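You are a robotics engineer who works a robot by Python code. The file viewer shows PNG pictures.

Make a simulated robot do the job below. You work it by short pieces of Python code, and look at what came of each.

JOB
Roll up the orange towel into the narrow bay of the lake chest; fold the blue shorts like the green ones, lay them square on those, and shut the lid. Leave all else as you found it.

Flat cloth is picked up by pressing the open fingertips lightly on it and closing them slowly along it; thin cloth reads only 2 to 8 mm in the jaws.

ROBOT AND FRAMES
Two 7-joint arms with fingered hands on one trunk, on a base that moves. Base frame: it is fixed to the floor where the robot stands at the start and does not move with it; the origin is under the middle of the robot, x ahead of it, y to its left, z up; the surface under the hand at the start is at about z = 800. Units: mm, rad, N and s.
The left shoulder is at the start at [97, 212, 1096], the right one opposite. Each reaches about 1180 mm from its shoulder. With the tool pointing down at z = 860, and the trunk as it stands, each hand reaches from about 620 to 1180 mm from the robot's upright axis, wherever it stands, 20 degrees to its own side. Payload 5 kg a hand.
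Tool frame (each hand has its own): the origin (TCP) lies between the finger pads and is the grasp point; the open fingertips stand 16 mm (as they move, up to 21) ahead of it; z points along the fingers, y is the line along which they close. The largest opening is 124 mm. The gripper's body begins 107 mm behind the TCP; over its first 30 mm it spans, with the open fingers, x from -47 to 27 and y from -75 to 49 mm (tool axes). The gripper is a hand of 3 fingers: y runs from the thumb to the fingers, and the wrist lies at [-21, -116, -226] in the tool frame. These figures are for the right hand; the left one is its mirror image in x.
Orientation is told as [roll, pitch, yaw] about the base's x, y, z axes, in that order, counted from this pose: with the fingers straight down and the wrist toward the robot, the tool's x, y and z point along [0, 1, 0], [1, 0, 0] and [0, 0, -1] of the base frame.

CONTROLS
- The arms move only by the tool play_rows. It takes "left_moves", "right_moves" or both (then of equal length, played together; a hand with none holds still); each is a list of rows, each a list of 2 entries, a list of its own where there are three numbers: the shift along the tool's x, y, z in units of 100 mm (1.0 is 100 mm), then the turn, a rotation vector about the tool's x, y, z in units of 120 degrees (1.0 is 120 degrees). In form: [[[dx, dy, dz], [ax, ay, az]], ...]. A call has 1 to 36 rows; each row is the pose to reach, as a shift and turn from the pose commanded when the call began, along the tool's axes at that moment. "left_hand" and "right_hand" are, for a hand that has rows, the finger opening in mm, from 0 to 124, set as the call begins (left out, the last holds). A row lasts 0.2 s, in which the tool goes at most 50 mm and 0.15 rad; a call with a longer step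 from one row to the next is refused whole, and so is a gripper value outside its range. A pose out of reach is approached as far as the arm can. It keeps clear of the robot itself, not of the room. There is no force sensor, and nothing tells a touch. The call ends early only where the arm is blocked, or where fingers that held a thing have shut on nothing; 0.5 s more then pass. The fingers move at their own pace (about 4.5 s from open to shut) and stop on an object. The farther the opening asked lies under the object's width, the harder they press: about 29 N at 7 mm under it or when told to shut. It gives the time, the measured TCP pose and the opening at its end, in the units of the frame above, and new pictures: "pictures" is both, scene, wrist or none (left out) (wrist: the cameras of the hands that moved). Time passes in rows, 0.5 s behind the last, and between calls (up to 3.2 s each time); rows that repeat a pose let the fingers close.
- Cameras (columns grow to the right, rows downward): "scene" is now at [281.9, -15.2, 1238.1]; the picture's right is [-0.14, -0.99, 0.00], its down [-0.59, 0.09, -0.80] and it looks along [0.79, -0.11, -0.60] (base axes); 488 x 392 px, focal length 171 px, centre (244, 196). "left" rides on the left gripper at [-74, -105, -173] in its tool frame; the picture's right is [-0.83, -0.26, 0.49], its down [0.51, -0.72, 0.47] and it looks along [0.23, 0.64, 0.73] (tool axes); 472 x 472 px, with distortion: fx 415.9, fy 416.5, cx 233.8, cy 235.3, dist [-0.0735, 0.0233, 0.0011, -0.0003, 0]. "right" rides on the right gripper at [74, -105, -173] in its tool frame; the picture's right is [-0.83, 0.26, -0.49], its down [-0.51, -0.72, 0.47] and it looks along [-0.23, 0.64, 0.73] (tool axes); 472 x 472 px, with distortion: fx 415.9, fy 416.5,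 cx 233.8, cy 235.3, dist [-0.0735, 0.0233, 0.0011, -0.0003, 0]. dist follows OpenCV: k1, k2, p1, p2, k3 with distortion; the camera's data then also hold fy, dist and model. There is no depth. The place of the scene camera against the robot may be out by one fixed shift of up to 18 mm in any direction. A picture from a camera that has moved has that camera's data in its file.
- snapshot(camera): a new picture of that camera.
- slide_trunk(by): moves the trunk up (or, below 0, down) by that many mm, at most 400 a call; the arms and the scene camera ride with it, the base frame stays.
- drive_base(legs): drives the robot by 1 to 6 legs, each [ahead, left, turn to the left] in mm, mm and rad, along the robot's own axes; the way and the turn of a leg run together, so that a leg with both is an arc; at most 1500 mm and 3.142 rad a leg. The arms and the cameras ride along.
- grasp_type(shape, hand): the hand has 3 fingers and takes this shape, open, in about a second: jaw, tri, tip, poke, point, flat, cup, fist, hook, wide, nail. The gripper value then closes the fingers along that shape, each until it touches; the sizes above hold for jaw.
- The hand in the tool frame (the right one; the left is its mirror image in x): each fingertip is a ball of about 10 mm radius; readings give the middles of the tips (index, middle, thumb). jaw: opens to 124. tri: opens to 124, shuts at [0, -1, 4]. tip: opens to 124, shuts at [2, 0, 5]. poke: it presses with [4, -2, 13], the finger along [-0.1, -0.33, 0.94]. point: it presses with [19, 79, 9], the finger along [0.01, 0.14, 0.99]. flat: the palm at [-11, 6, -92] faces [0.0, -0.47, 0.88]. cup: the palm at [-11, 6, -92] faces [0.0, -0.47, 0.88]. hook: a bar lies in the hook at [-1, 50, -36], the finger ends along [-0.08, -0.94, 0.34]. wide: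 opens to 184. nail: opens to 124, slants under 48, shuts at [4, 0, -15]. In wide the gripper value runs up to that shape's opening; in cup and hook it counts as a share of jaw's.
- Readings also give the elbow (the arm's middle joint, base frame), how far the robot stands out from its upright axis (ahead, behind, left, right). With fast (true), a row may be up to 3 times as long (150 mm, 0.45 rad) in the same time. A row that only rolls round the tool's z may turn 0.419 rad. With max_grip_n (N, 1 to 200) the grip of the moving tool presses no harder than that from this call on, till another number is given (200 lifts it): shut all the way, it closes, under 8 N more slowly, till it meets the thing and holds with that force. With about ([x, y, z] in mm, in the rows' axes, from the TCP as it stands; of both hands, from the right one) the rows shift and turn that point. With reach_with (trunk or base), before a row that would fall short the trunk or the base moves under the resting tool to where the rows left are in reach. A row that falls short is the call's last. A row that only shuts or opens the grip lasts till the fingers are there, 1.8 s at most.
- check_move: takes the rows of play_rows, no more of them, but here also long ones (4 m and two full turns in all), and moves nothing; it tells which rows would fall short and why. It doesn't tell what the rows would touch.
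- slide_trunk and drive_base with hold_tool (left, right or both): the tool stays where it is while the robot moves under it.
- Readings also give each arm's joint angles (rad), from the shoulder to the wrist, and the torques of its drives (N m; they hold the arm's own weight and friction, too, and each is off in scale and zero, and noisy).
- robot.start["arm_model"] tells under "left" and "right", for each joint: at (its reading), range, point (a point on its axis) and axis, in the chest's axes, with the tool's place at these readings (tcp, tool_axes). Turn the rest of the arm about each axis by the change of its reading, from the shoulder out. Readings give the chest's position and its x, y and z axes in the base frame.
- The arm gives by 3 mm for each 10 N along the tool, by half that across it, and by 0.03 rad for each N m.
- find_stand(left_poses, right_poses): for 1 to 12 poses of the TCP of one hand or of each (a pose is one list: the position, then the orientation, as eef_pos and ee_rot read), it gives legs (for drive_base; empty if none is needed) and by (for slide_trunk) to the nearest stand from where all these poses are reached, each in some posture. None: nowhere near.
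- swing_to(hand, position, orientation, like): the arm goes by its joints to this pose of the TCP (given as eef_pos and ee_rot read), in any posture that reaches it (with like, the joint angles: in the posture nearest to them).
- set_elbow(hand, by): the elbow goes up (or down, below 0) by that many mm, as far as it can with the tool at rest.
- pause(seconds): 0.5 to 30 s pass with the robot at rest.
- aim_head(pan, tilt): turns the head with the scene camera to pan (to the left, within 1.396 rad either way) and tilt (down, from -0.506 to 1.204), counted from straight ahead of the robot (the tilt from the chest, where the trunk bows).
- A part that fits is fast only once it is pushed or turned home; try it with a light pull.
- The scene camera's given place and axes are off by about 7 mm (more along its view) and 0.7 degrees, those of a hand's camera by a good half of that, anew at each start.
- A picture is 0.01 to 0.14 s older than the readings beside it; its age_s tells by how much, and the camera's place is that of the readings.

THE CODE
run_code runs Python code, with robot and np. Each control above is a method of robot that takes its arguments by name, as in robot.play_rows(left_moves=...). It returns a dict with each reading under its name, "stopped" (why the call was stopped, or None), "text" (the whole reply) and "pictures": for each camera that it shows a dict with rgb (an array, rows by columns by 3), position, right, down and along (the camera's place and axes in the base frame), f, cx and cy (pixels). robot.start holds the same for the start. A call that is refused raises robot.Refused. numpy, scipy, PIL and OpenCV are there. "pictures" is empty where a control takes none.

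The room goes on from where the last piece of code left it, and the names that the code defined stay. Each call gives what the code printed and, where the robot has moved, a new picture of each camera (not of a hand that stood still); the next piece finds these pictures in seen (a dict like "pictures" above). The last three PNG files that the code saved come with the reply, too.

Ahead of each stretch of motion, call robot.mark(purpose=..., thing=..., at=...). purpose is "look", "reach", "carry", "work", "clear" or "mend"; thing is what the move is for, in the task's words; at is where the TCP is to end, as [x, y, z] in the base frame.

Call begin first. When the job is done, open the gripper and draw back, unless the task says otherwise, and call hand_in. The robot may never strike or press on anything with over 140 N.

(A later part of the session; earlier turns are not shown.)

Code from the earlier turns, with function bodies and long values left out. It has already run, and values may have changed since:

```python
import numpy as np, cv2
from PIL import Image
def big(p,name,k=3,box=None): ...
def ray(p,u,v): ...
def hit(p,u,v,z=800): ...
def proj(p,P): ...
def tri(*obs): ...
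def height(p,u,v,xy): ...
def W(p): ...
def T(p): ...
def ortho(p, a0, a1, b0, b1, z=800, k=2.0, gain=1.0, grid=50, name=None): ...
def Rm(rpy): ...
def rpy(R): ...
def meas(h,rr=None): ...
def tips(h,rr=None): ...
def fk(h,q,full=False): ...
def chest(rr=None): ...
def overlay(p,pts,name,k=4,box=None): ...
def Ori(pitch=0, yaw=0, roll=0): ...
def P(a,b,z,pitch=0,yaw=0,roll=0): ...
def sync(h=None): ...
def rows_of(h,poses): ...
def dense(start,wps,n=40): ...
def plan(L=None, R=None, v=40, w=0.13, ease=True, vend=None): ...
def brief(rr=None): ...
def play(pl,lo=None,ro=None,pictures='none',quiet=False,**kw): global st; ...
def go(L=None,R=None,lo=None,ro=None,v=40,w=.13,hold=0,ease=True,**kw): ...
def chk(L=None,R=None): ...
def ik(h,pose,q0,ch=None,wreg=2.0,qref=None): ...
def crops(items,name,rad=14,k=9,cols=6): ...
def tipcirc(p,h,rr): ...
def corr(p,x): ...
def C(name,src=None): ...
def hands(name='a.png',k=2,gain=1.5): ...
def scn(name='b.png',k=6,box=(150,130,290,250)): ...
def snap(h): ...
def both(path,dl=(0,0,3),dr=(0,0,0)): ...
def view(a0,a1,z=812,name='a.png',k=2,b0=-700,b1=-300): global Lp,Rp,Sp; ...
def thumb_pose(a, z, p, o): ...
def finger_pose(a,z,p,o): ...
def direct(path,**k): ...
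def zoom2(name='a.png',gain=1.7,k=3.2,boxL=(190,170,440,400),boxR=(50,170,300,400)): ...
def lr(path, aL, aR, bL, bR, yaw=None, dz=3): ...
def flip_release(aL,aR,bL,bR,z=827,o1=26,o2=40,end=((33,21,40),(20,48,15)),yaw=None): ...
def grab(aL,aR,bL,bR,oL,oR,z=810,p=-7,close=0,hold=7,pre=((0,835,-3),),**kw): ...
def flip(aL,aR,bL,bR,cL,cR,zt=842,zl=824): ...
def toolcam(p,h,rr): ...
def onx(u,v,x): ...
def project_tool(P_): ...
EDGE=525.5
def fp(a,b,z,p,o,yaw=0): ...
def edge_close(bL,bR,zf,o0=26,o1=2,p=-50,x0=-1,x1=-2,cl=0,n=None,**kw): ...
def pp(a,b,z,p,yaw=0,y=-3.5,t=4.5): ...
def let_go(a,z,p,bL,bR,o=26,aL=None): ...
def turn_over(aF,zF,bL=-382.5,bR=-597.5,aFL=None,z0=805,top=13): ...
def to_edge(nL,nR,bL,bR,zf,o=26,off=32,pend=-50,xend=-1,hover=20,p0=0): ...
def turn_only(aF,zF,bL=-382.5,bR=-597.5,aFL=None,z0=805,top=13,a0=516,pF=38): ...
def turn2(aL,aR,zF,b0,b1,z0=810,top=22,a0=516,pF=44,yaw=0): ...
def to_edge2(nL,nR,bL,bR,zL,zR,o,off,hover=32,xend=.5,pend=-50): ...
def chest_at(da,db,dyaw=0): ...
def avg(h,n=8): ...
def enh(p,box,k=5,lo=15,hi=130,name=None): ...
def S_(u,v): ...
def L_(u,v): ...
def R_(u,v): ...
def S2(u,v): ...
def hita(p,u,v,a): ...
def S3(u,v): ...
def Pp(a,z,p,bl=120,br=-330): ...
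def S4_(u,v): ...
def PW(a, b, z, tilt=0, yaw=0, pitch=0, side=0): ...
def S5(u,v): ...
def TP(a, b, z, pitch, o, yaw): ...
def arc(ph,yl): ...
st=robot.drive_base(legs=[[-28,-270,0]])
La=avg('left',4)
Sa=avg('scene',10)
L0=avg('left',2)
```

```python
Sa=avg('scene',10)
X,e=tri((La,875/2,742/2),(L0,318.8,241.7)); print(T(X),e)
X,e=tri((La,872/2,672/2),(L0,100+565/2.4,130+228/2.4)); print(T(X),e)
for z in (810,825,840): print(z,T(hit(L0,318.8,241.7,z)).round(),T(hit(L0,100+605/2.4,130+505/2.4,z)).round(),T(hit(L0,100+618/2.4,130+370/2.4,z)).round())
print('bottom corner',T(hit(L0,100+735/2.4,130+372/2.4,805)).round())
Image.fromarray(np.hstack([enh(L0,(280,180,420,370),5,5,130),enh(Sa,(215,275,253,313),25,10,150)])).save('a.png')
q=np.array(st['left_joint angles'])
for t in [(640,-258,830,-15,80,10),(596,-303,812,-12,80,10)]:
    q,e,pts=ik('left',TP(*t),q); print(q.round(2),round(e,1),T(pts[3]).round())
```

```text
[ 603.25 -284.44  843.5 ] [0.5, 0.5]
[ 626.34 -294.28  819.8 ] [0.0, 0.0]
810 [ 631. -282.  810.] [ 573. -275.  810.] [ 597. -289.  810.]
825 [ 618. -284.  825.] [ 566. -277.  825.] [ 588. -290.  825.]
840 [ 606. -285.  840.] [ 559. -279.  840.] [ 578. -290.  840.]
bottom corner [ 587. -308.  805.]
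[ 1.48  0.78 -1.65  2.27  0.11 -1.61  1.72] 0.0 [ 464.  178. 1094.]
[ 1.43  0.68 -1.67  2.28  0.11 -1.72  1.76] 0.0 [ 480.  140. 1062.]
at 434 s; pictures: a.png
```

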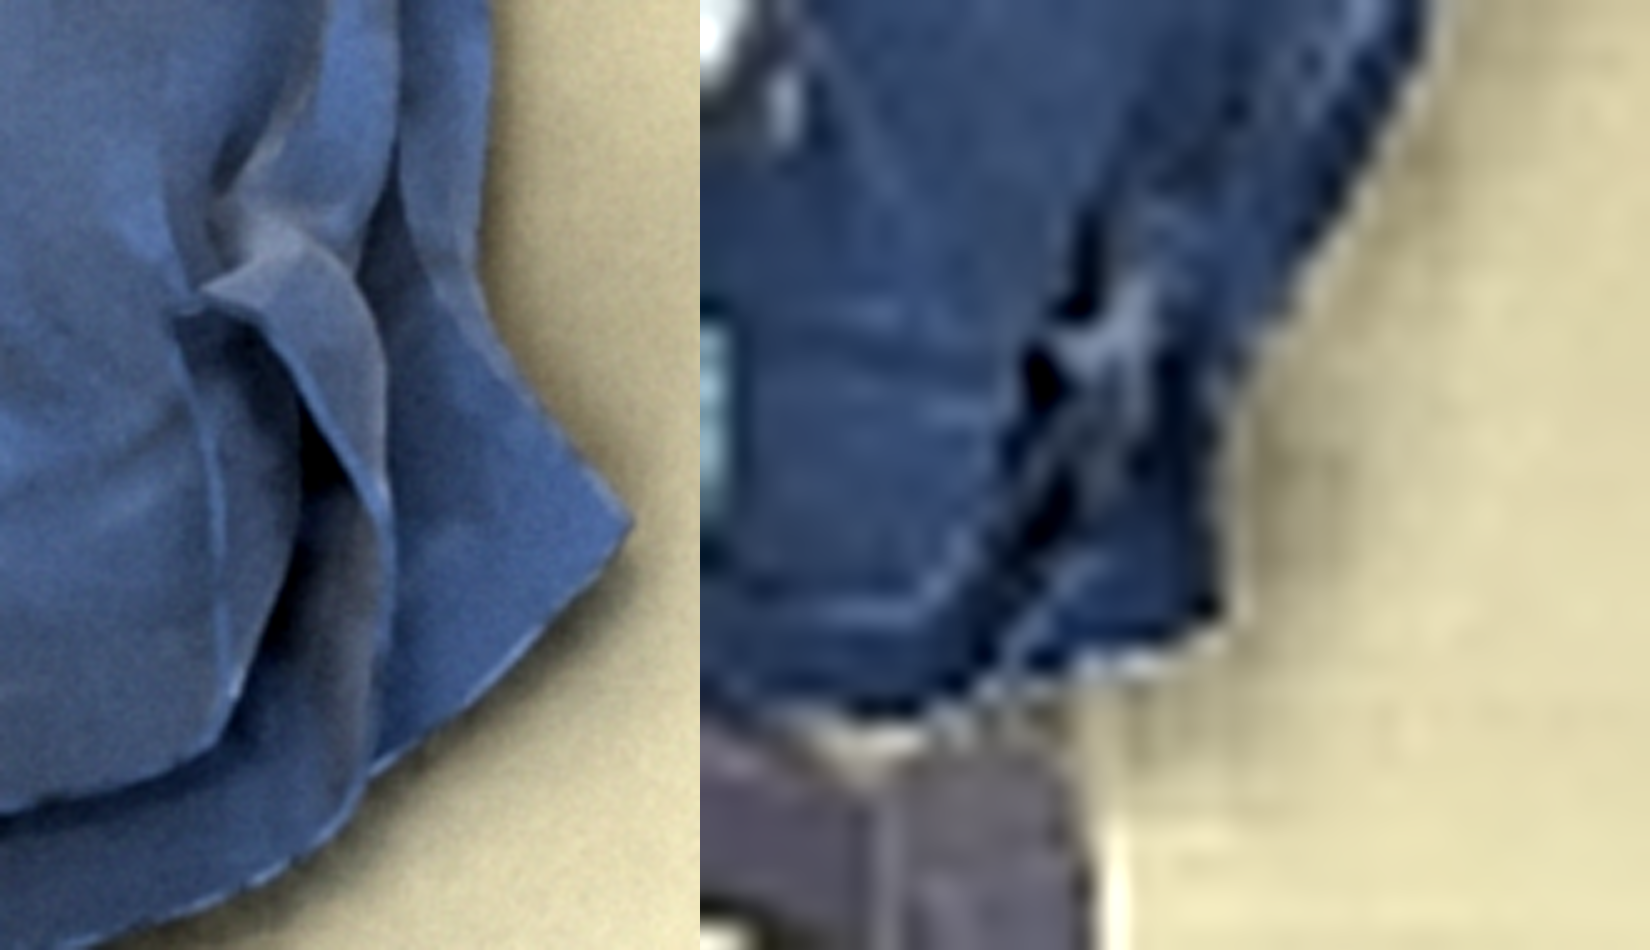

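```python
robot.mark(purpose='mend',thing='blue shorts (flatten the dog-eared waist corner)',at=W([640,-312,826]).tolist())
go(L=[P(610,-226,850,-8,0),TP(615,-250,846,-14,80,3),TP(616,-260,831,-14,80,4),TP(605,-284,829,-14,80,5),TP(597,-299,815,-14,80,5),TP(592,-310,811,-14,80,5)],v=[18,25,12,10,9,6],hold=1)
L0=avg('left',2)
robot.mark(purpose='reach',thing='blue shorts (waistband, to fold it over)',at=W([606,-224,813]).tolist())
go(L=[TP(590,-316,845,-12,80,4),P(612,-230,862,-6,0)],v=[18,30])
La=avg('left',2); Sa=avg('scene',8)
Image.fromarray(np.hstack([enh(L0,(100,130,472,472),1.9,5,140),enh(La,(100,130,472,472),1.9,5,140),enh(Sa,(185,265,250,330),10,10,150)[:650]])).save('a.png')
```

```text
t 437.3 stopped None
left [ 640.8 -304.9  829. ] rpy [  0.  -13.7   4.9] err [0.7 0.9 2.3] open 78.3 q [1.426, 0.689, -1.679, 2.302, 0.059, -1.663, 1.705] tq [26.9, 1.41, 11.55, 7.87] elb [ 477.  144. 1061.] tips [[-8.9, 49.4, 5.2], [16.4, 49.5, 5.1], [2.6, -48.4, 3.5]]
right [ 691.7 -733.3 1029.8] rpy [ 0.2  0.  -0.6] err [-0.2  0.8  0.2] open 28.9 q [0.675, 1.178, -0.098, 2.244, 0.956, -1.435, 0.675] tq [21.2, 27.33, 16.14, 2.57] elb [ 239. -999. 1103.] tips [[9.2, 24.3, 5.2], [-15.5, 24.5, 4.7], [0.0, -25.0, 3.9]]
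t 439.3 stopped None
left [ 611.7 -229.9  862. ] rpy [-0.2 -6.  -0.1] err [-0.3  0.1  0. ] open 79.7 q [1.497, 0.934, -1.639, 2.438, 0.272, -1.484, 1.588] tq [27.32, 5.34, 13.81, 6.68] elb [ 422.  230. 1124.] tips [[-8.9, 49.4, 5.2], [16.4, 49.5, 5.1], [0.5, -51.1, 2.9]]
right [ 692.  -733.6 1029.6] rpy [ 0.2  0.  -0.6] err [0.1 0.4 0. ] open 28.9 q [0.675, 1.178, -0.096, 2.244, 0.956, -1.435, 0.675] tq [21.83, 27.26, 16.01, 2.26] elb [ 239. -999. 1103.] tips [[9.2, 24.3, 5.2], [-15.5, 24.5, 4.7], [0.0, -25.0, 3.9]]
at 439 s; pictures: scene, left
```

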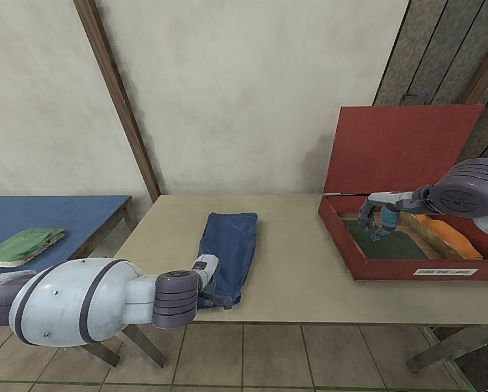

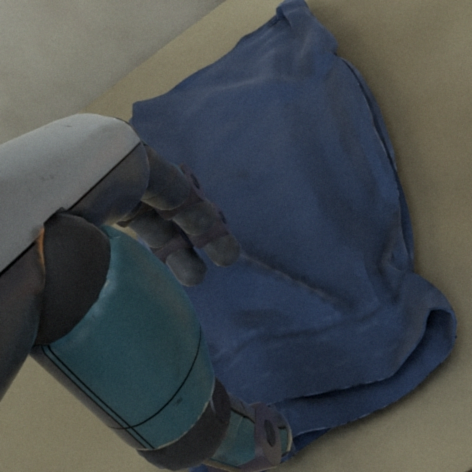

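```python
La=avg('left',4)
Image.fromarray(np.hstack([ortho(La,530,770,-390,-130,z=812,k=3.4,gain=2,grid=20),ortho(Sa,530,770,-390,-130,z=812,k=3.4,gain=1.6,grid=20)])).save('c.png')
```

```text
at 439 s; pictures: c.png
```

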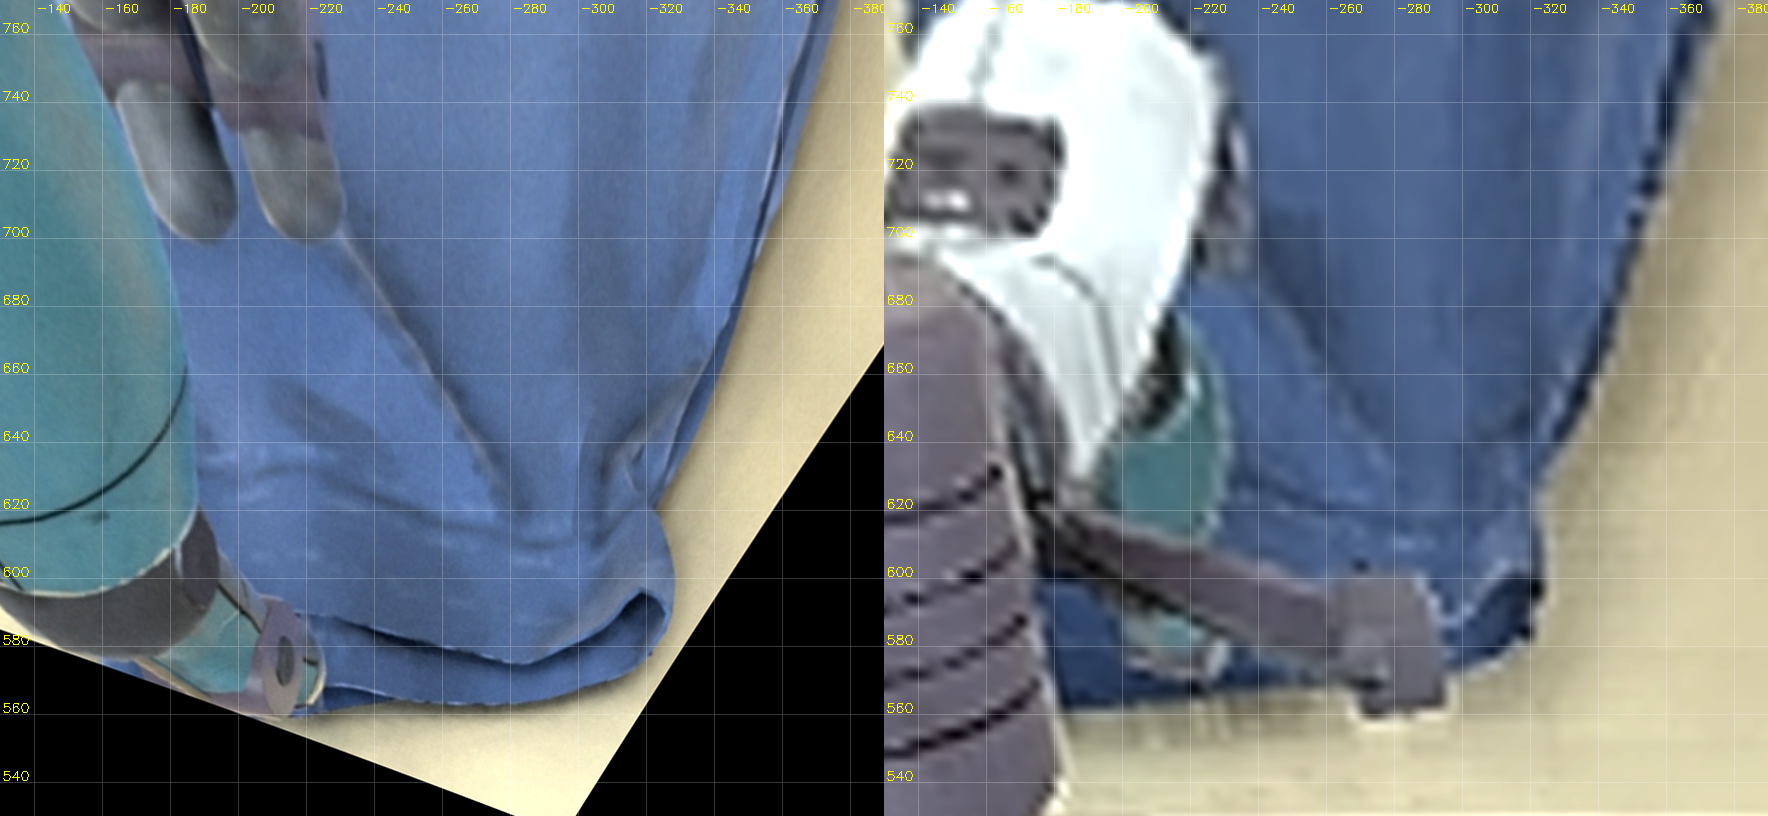

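```python
go(L=[P(596,-232,830,-6.5,0),P(595,-232,812.5,-6.5,0)],v=[18,8],hold=1)
print([T(x).round().tolist() for x in tips('left')])
L0=snap('left')
pl={'left':[P(595,-232,z,-6.5,0) for z in np.interp(np.arange(18),[0,14,17],[812.5,809.8,809.8])]}
play(pl,lo=0)
L1=snap('left')
robot.mark(purpose='work',thing='blue shorts (fold the waist over)',at=W([615,-232,875]).tolist())
go(L=[P(597,-232,840,-6,0),P(612,-232,878,-5,0)],v=18)
La=avg('left',3); Sa=avg('scene',8)
Image.fromarray(np.hstack([enh(p,(100,130,472,472),1.75,5,140) for p in (L0,L1,La)])).save('a.png')
enh(Sa,(170,200,280,330),8,10,160,'b.png');
```

```text
t 440.9 stopped None
left [ 594.7 -232.6  817.6] rpy [-0.3 -5.8 -0.1] err [-0.3 -0.6  5.1] open 78.3 q [1.426, 0.922, -1.693, 2.405, 0.164, -1.459, 1.625] tq [20.8, 7.23, 7.61, 5.3] elb [ 413.  226. 1101.] tips [[-8.9, 49.4, 5.2], [16.4, 49.5, 5.1], [1.2, -49.6, 2.6]]
right [ 691.4 -733.6 1029.5] rpy [ 0.2  0.  -0.6] err [-0.5  0.4 -0.1] open 28.9 q [0.674, 1.178, -0.098, 2.243, 0.956, -1.435, 0.675] tq [21.52, 26.92, 16.07, 2.54] elb [ 239. -999. 1103.] tips [[9.2, 24.3, 5.2], [-15.5, 24.5, 4.7], [0.0, -25.0, 3.9]]
[[644.0, -242.0, 817.0], [645.0, -216.0, 817.0], [546.0, -231.0, 810.0]]
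t 448.2 stopped None
left [ 595.9 -232.3  816. ] rpy [-0.2 -6.9 -0.2] err [ 0.9 -0.3  6.2] open 0.0 q [1.419, 0.92, -1.698, 2.405, 0.133, -1.459, 1.628] tq [19.76, 7.5, 6.55, 5.75] elb [ 413.  225. 1099.] tips [[-8.7, 1.1, 3.9], [14.7, 1.8, 2.7], [-0.9, -17.0, 3.8]]
right [ 691.3 -733.6 1029.9] rpy [ 0.2 -0.1 -0.6] err [-0.6  0.4  0.3] open 28.9 q [0.674, 1.178, -0.098, 2.243, 0.956, -1.435, 0.675] tq [21.65, 27.32, 16.57, 2.55] elb [ 239. -999. 1103.] tips [[9.2, 24.3, 5.2], [-15.5, 24.5, 4.7], [0.0, -25.0, 3.9]]
t 449.6 stopped None
left [ 611.4 -231.4  878.3] rpy [ 0.1 -4.9 -0.2] err [-0.6  0.6  0.3] open 0.0 q [1.52, 0.93, -1.611, 2.45, 0.339, -1.508, 1.567] tq [27.6, 5.12, 14.21, 6.56] elb [ 427.  228. 1131.] tips [[-8.7, 1.1, 3.9], [15.4, 0.3, 2.1], [-0.2, -15.6, 4.4]]
right [ 691.9 -733.5 1029.9] rpy [ 0.2  0.  -0.6] err [0.  0.5 0.3] open 28.9 q [0.675, 1.178, -0.098, 2.244, 0.956, -1.435, 0.675] tq [20.43, 27.07, 16.18, 2.44] elb [ 239. -999. 1103.] tips [[9.2, 24.3, 5.2], [-15.5, 24.5, 4.7], [0.0, -25.0, 3.9]]
at 450 s; pictures: scene, left, a.png, b.png
```

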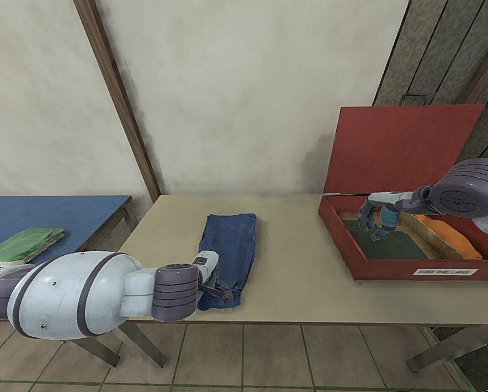

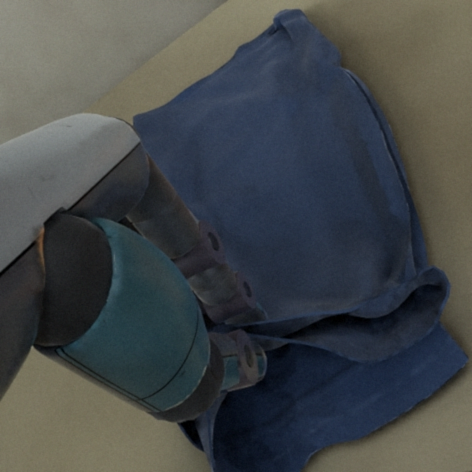

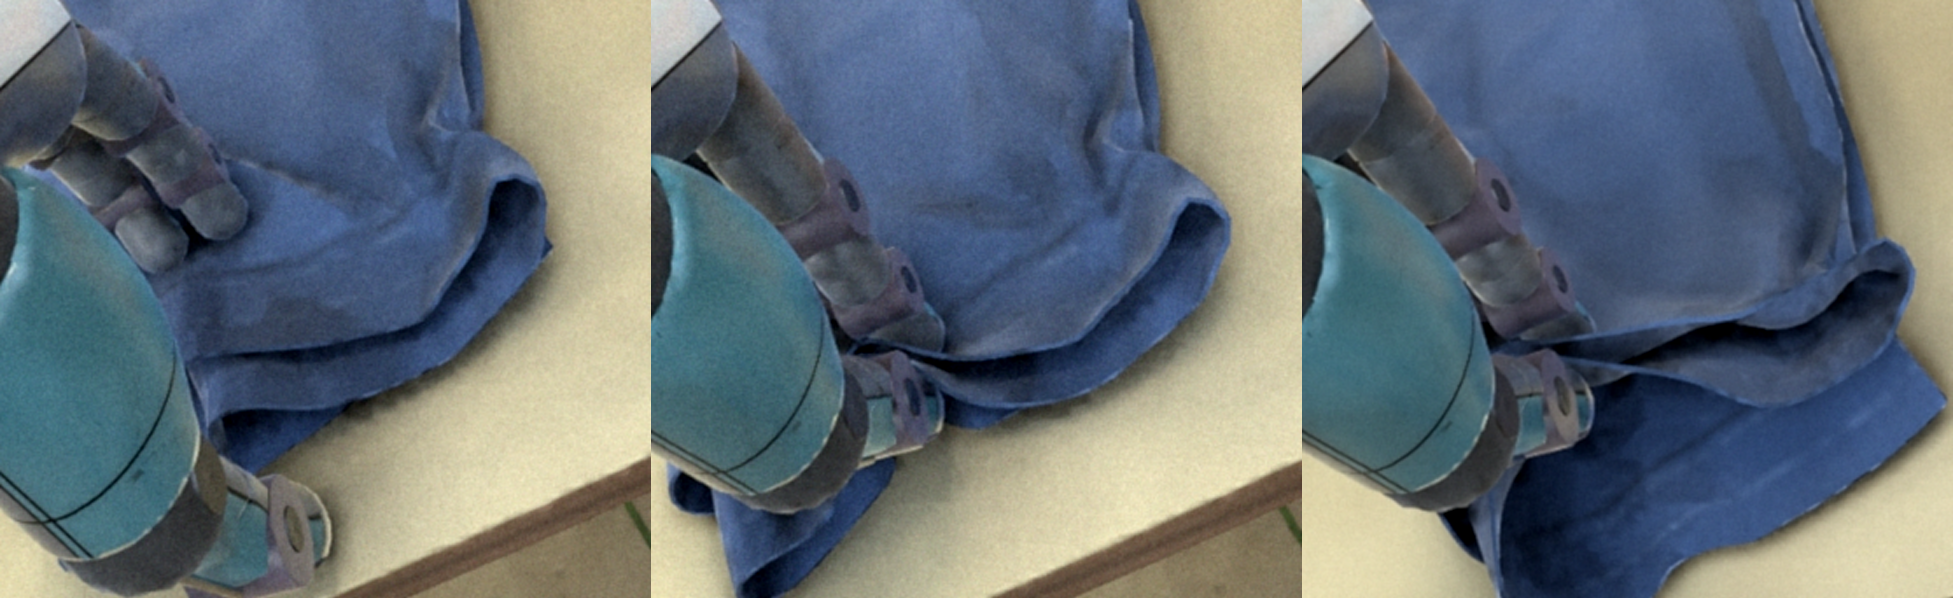

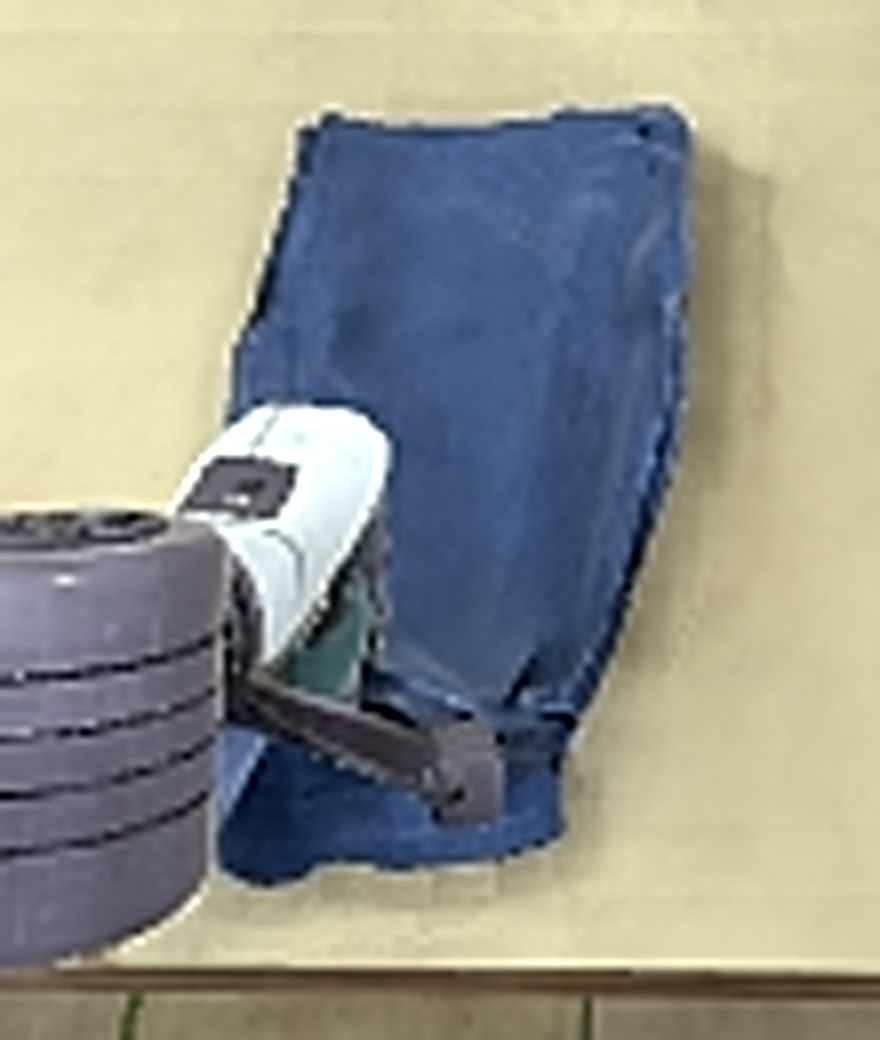

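```python
ortho(La,520,780,-390,-130,z=806,k=3.4,gain=2,grid=20,name='c.png');
```

```text
at 450 s; pictures: c.png
```

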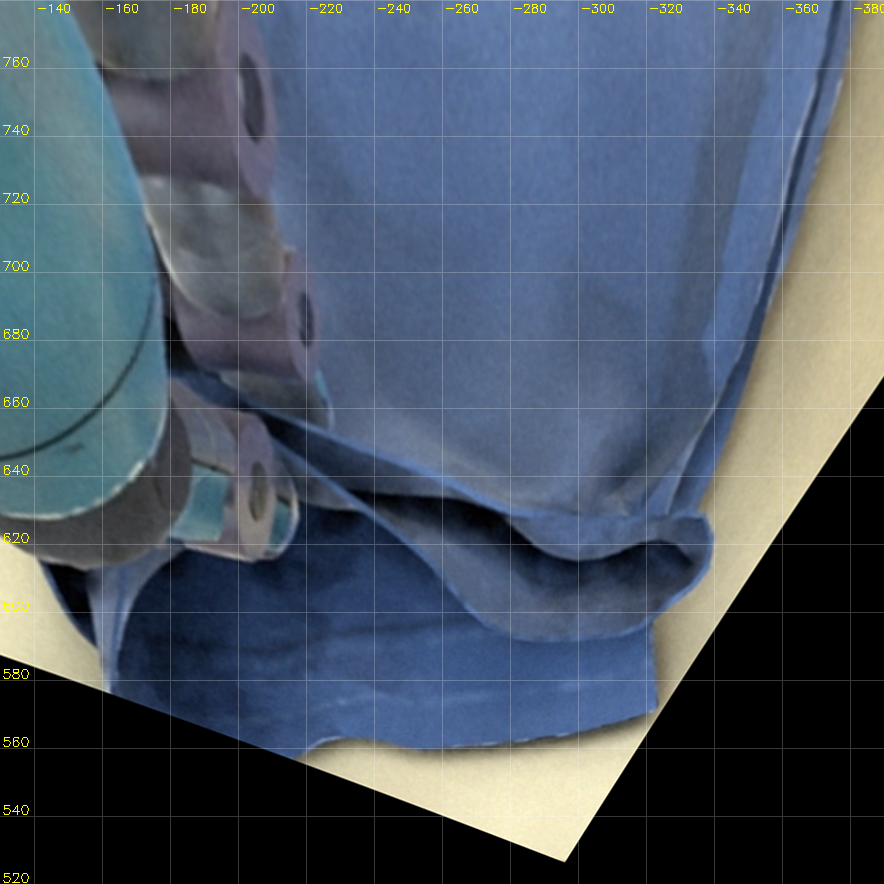

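```python
robot.mark(purpose='mend',thing='blue shorts (lay the top half back)',at=W([590,-232,826]).tolist())
go(L=[P(596,-232,850,-12,0),P(588,-232,830,-20,0)],v=14,quiet=True)
go(L=[P(586,-232,833,-14,0)],lo=56,w=.03,hold=7,quiet=True)
go(L=[P(584,-232,862,-4,0)],v=14,quiet=True)
st=robot.drive_base(legs=[[-165,0,0]],hold_tool='left'); sync(); brief(); print(st['robot x, y, heading'])
La=avg('left',4); Sa=avg('scene',10)
Image.fromarray(np.hstack([enh(La,(0,0,472,472),1.9,5,140)[:896],ortho(Sa,520,1080,-430,-90,z=812,k=1.6,gain=1.5)[:896]])).save('a.png')
ortho(La,500,760,-390,-130,z=810,k=3.4,gain=2,grid=20,name='c.png');
```

```text
t 458.3 stopped None
left [ 587.6 -230.7  862.2] rpy [-0.2 -4.   0.3] err [0. 0. 0.] open 55.9 q [1.585, 0.848, -1.562, 2.124, 0.473, -1.304, 1.431] tq [33.46, 3.48, 18.19, 4.28] elb [ 301.  201. 1140.] tips [[-9.2, 38.4, 4.8], [16.0, 37.8, 5.6], [0.1, -38.6, 4.1]]
right [ 531.8 -734.  1029.7] rpy [ 0.2  0.  -0.5] err [0. 0. 0.] open 28.9 q [0.674, 1.178, -0.098, 2.243, 0.956, -1.435, 0.675] tq [21.82, 27.09, 16.25, 1.61] elb [   79. -1001.  1103.] tips [[9.2, 24.3, 5.2], [-15.5, 24.5, 4.7], [0.0, -25.0, 3.9]]
[-114.9, -337.0, -0.111]
at 458 s; pictures: scene, right, left, a.png, c.png
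```

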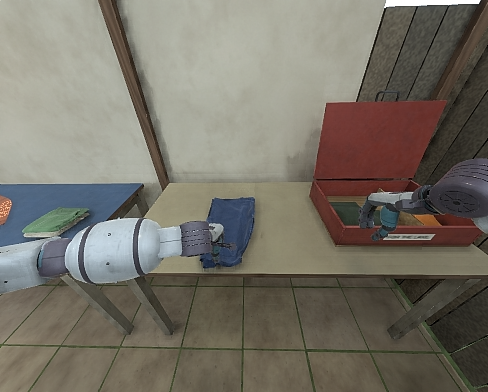

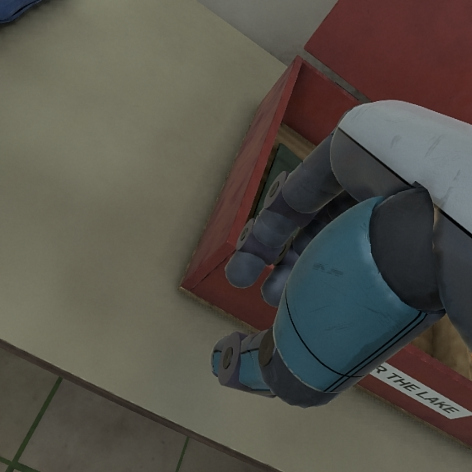

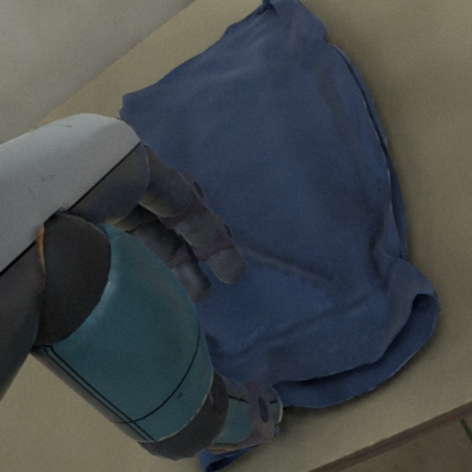

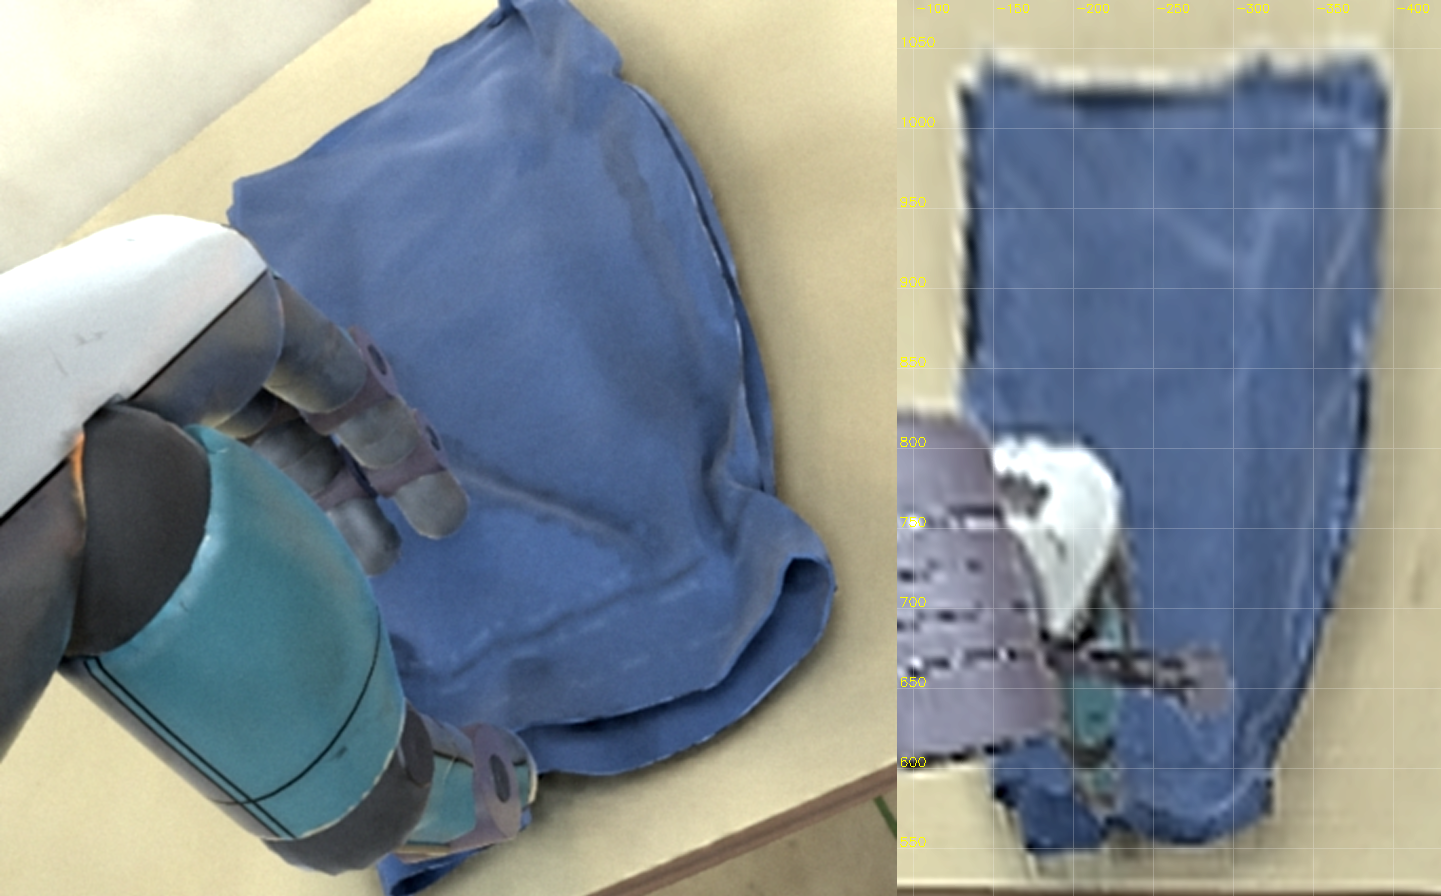

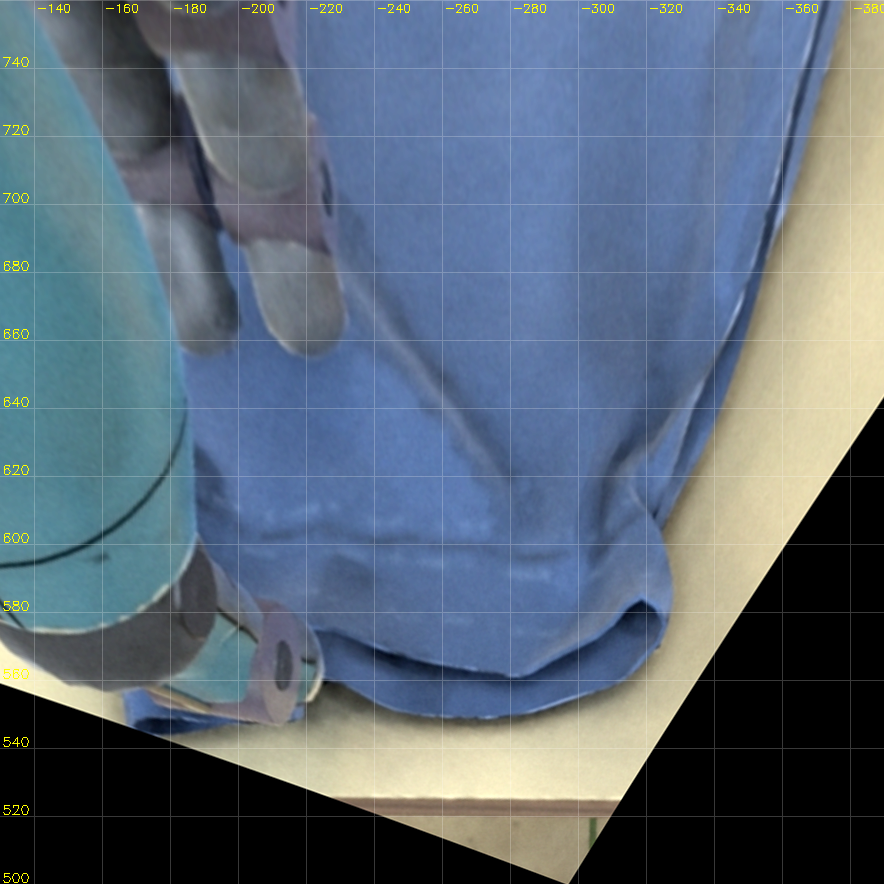

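```python
o=56; bL=-240; zf=812.5; a0=613; a1=EDGE+1.5
robot.mark(purpose='reach',thing='blue shorts (waistband over the table edge)',at=list(fp(a1,bL,zf,-56,o)[0]))
wp=[fp(a0,bL,zf+16,0,o),fp(a0,bL,zf,0,o)]+[fp(a0+(a1-a0)*f,bL,zf,-56*g,o) for f,g in ((.3,.03),(.55,.26),(.78,.6),(1,1))]
r=chk(wp)
go(L=wp,v=[18,7,14,14,14,14],w=.12,hold=1)
print([T(x).round().tolist() for x in tips('left')])
La=avg('left',3); Sa=avg('scene',8)
Image.fromarray(np.hstack([enh(La,(0,0,472,472),2,5,130),enh(Sa,(180,185,298,303),8,10,170)])).save('a.png')
```

```text
every row is in reach
left fingertips at the last pose, as now bent (base frame): [[493.0, -312.0, 813.0], [496.0, -287.0, 813.0], [450.0, -298.0, 749.0]]
t 461.8 stopped None
left [ 501.6 -240.3  783.9] rpy [  0.2 -56.1  -0.3] err [-0.3 -0.3 -0.3] open 55.6 q [1.154, 0.794, -1.838, 2.061, -1.056, -1.564, 1.941] tq [22.71, 7.67, 10.65, 10.34] elb [ 220.  182. 1001.] tips [[-8.7, 36.5, 5.3], [15.3, 36.7, 5.2], [0.1, -38.6, 4.1]]
right [ 531.7 -734.  1030. ] rpy [ 0.2  0.  -0.5] err [-0.1 -0.   0.3] open 28.9 q [0.674, 1.178, -0.098, 2.244, 0.956, -1.435, 0.675] tq [21.28, 26.53, 16.19, 2.13] elb [   79. -1001.  1103.] tips [[9.2, 24.3, 5.2], [-15.5, 24.5, 4.7], [0.0, -25.0, 3.9]]
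[[526.0, -249.0, 811.0], [526.0, -225.0, 811.0], [483.0, -240.0, 750.0]]
at 462 s; pictures: scene, left, a.png
```

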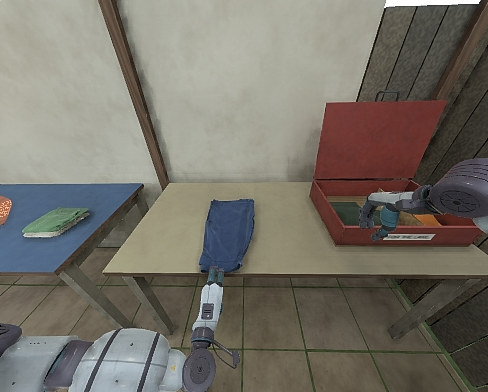

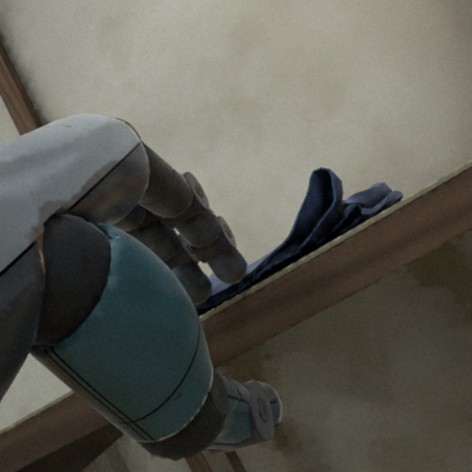

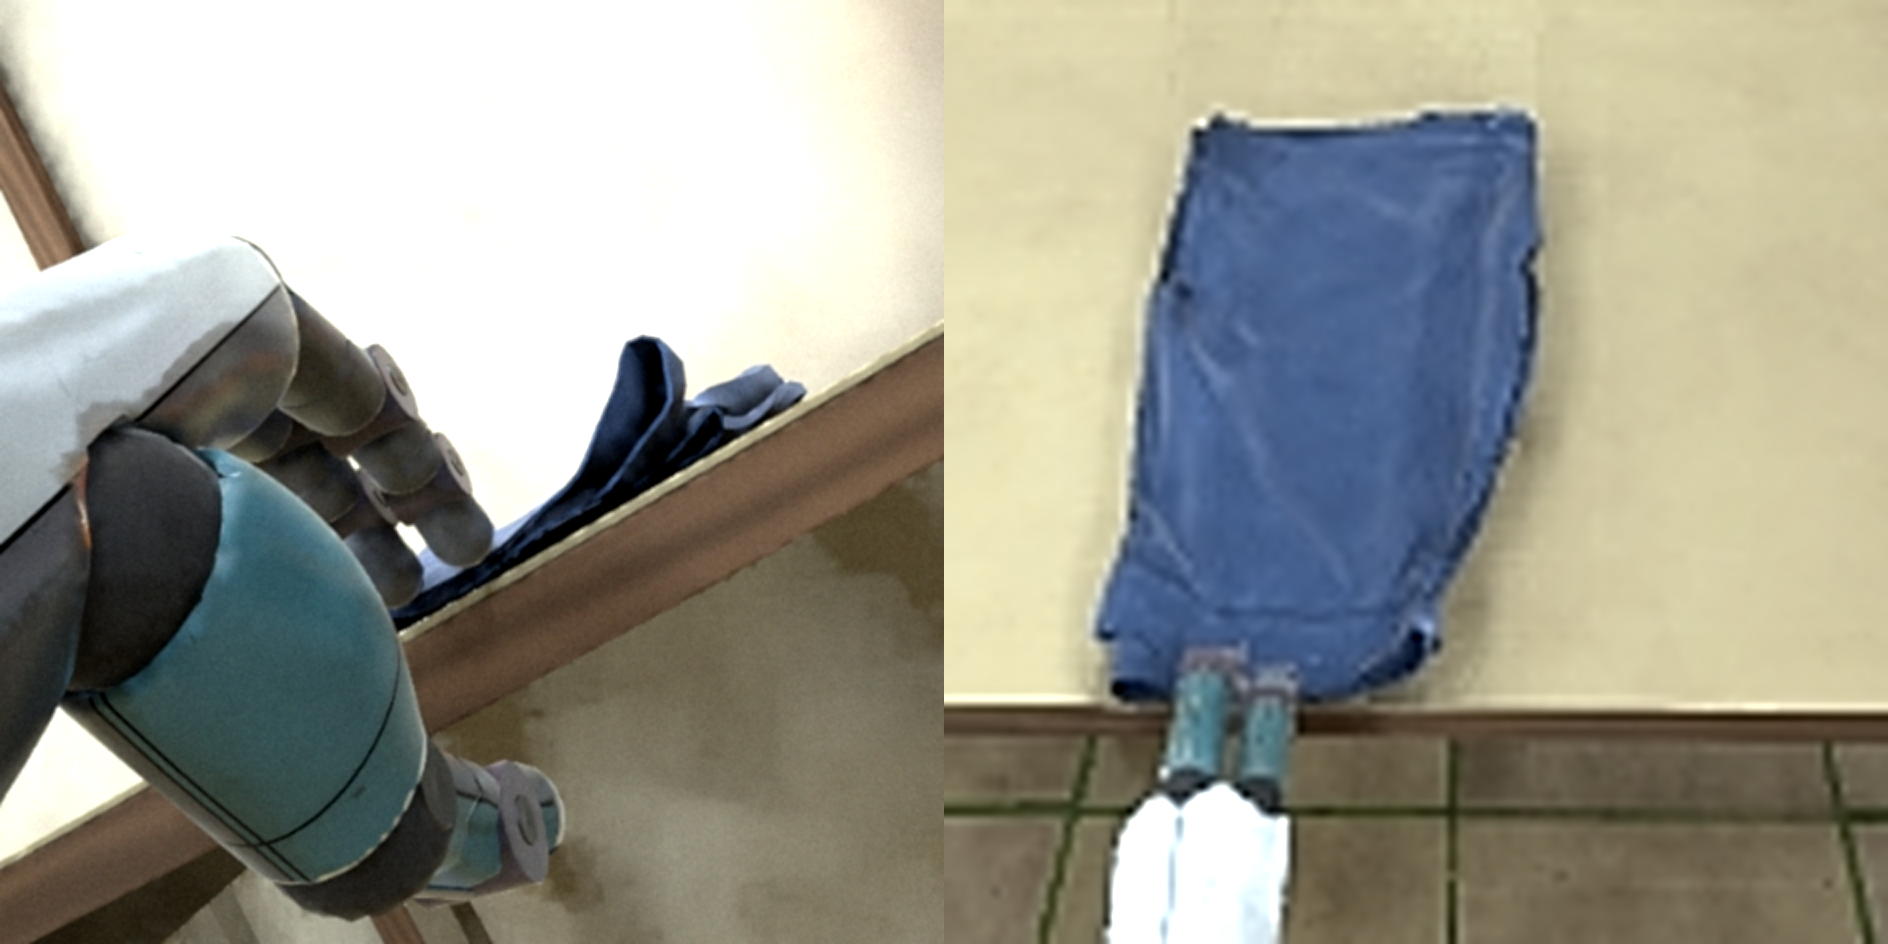

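```python
robot.mark(purpose='mend',thing='blue shorts (waistband over the table edge)',at=list(fp(EDGE+1,bL,807,-56,56)[0]))
go(L=[fp(EDGE+1,bL,822,-54,66),fp(550,bL,826,-46,84),fp(590,bL,826,-42,90)],lo=90,v=[6,7,12],quiet=True)
go(L=[fp(592,bL,807,-42,90)],v=7,hold=1)
print([T(x).round().tolist() for x in tips('left')])
La=avg('left',3); enh(La,(0,0,472,472),2,5,130,'a.png');
```

```text
t 464.9 stopped None
left [ 547.4 -240.4  775.9] rpy [ -0.  -42.4   0.1] err [-0.7 -0.4  1.7] open 91.3 q [1.236, 0.81, -1.754, 2.084, -0.707, -1.408, 1.862] tq [24.68, 6.88, 11.01, 8.61] elb [ 240.  187. 1026.] tips [[-8.8, 56.1, 5.6], [16.6, 56.5, 5.8], [-0.5, -56.1, 3.9]]
right [ 531.4 -734.1 1030.1] rpy [ 0.2 -0.1 -0.5] err [-0.4 -0.   0.4] open 28.9 q [0.675, 1.178, -0.098, 2.244, 0.956, -1.435, 0.675] tq [21.26, 26.92, 16.17, 1.84] elb [   79. -1001.  1103.] tips [[9.2, 24.3, 5.2], [-15.5, 24.5, 4.7], [0.0, -25.0, 3.9]]
[[593.0, -249.0, 810.0], [593.0, -224.0, 810.0], [509.0, -241.0, 735.0]]
at 465 s; pictures: scene, left, a.png
```

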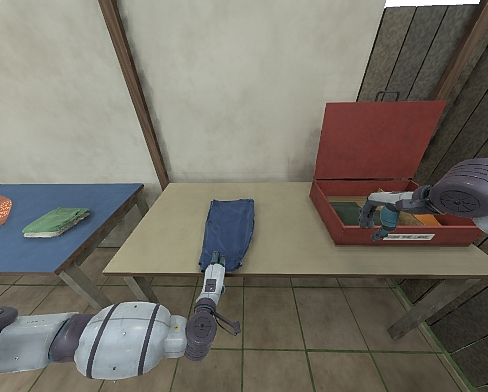

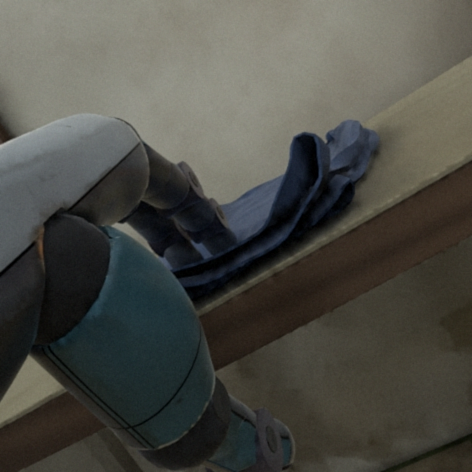

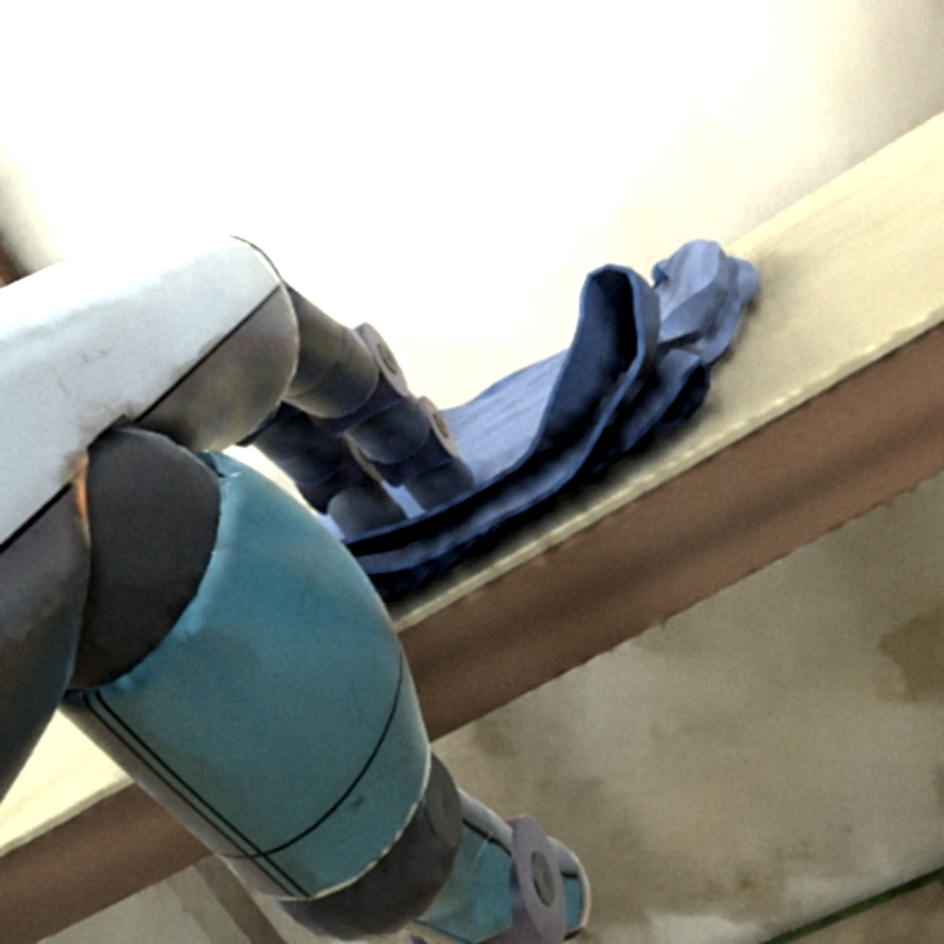

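```python
go(L=[fp(580,bL,806,-42,90),fp(EDGE+2,bL,805.5,-48,90)],v=13,hold=1)
print([T(x).round().tolist() for x in tips('left')])
La=avg('left',3); Sa=avg('scene',8)
Image.fromarray(np.hstack([enh(La,(0,0,472,472),2,5,130),enh(Sa,(180,195,298,313),8,10,170)])).save('a.png')
```

```text
t 466.5 stopped None
left [ 488.5 -240.4  771.2] rpy [ -0.2 -48.3   0.1] err [ 1.2 -0.4  2.9] open 91.0 q [1.161, 0.813, -1.831, 2.115, -0.922, -1.529, 1.904] tq [18.99, 8.26, 6.78, 9.41] elb [ 218.  188. 1008.] tips [[-9.5, 54.5, 5.2], [15.9, 54.6, 5.5], [-0.5, -56.1, 3.9]]
right [ 531.7 -734.1 1029.9] rpy [ 0.2  0.  -0.5] err [-0.1 -0.1  0.2] open 28.9 q [0.674, 1.178, -0.098, 2.243, 0.956, -1.435, 0.675] tq [21.77, 27.86, 15.94, 2.22] elb [   79. -1001.  1103.] tips [[9.2, 24.3, 5.2], [-15.5, 24.5, 4.7], [0.0, -25.0, 3.9]]
[[529.0, -250.0, 808.0], [529.0, -224.0, 808.0], [454.0, -241.0, 727.0]]
at 467 s; pictures: scene, left, a.png
```

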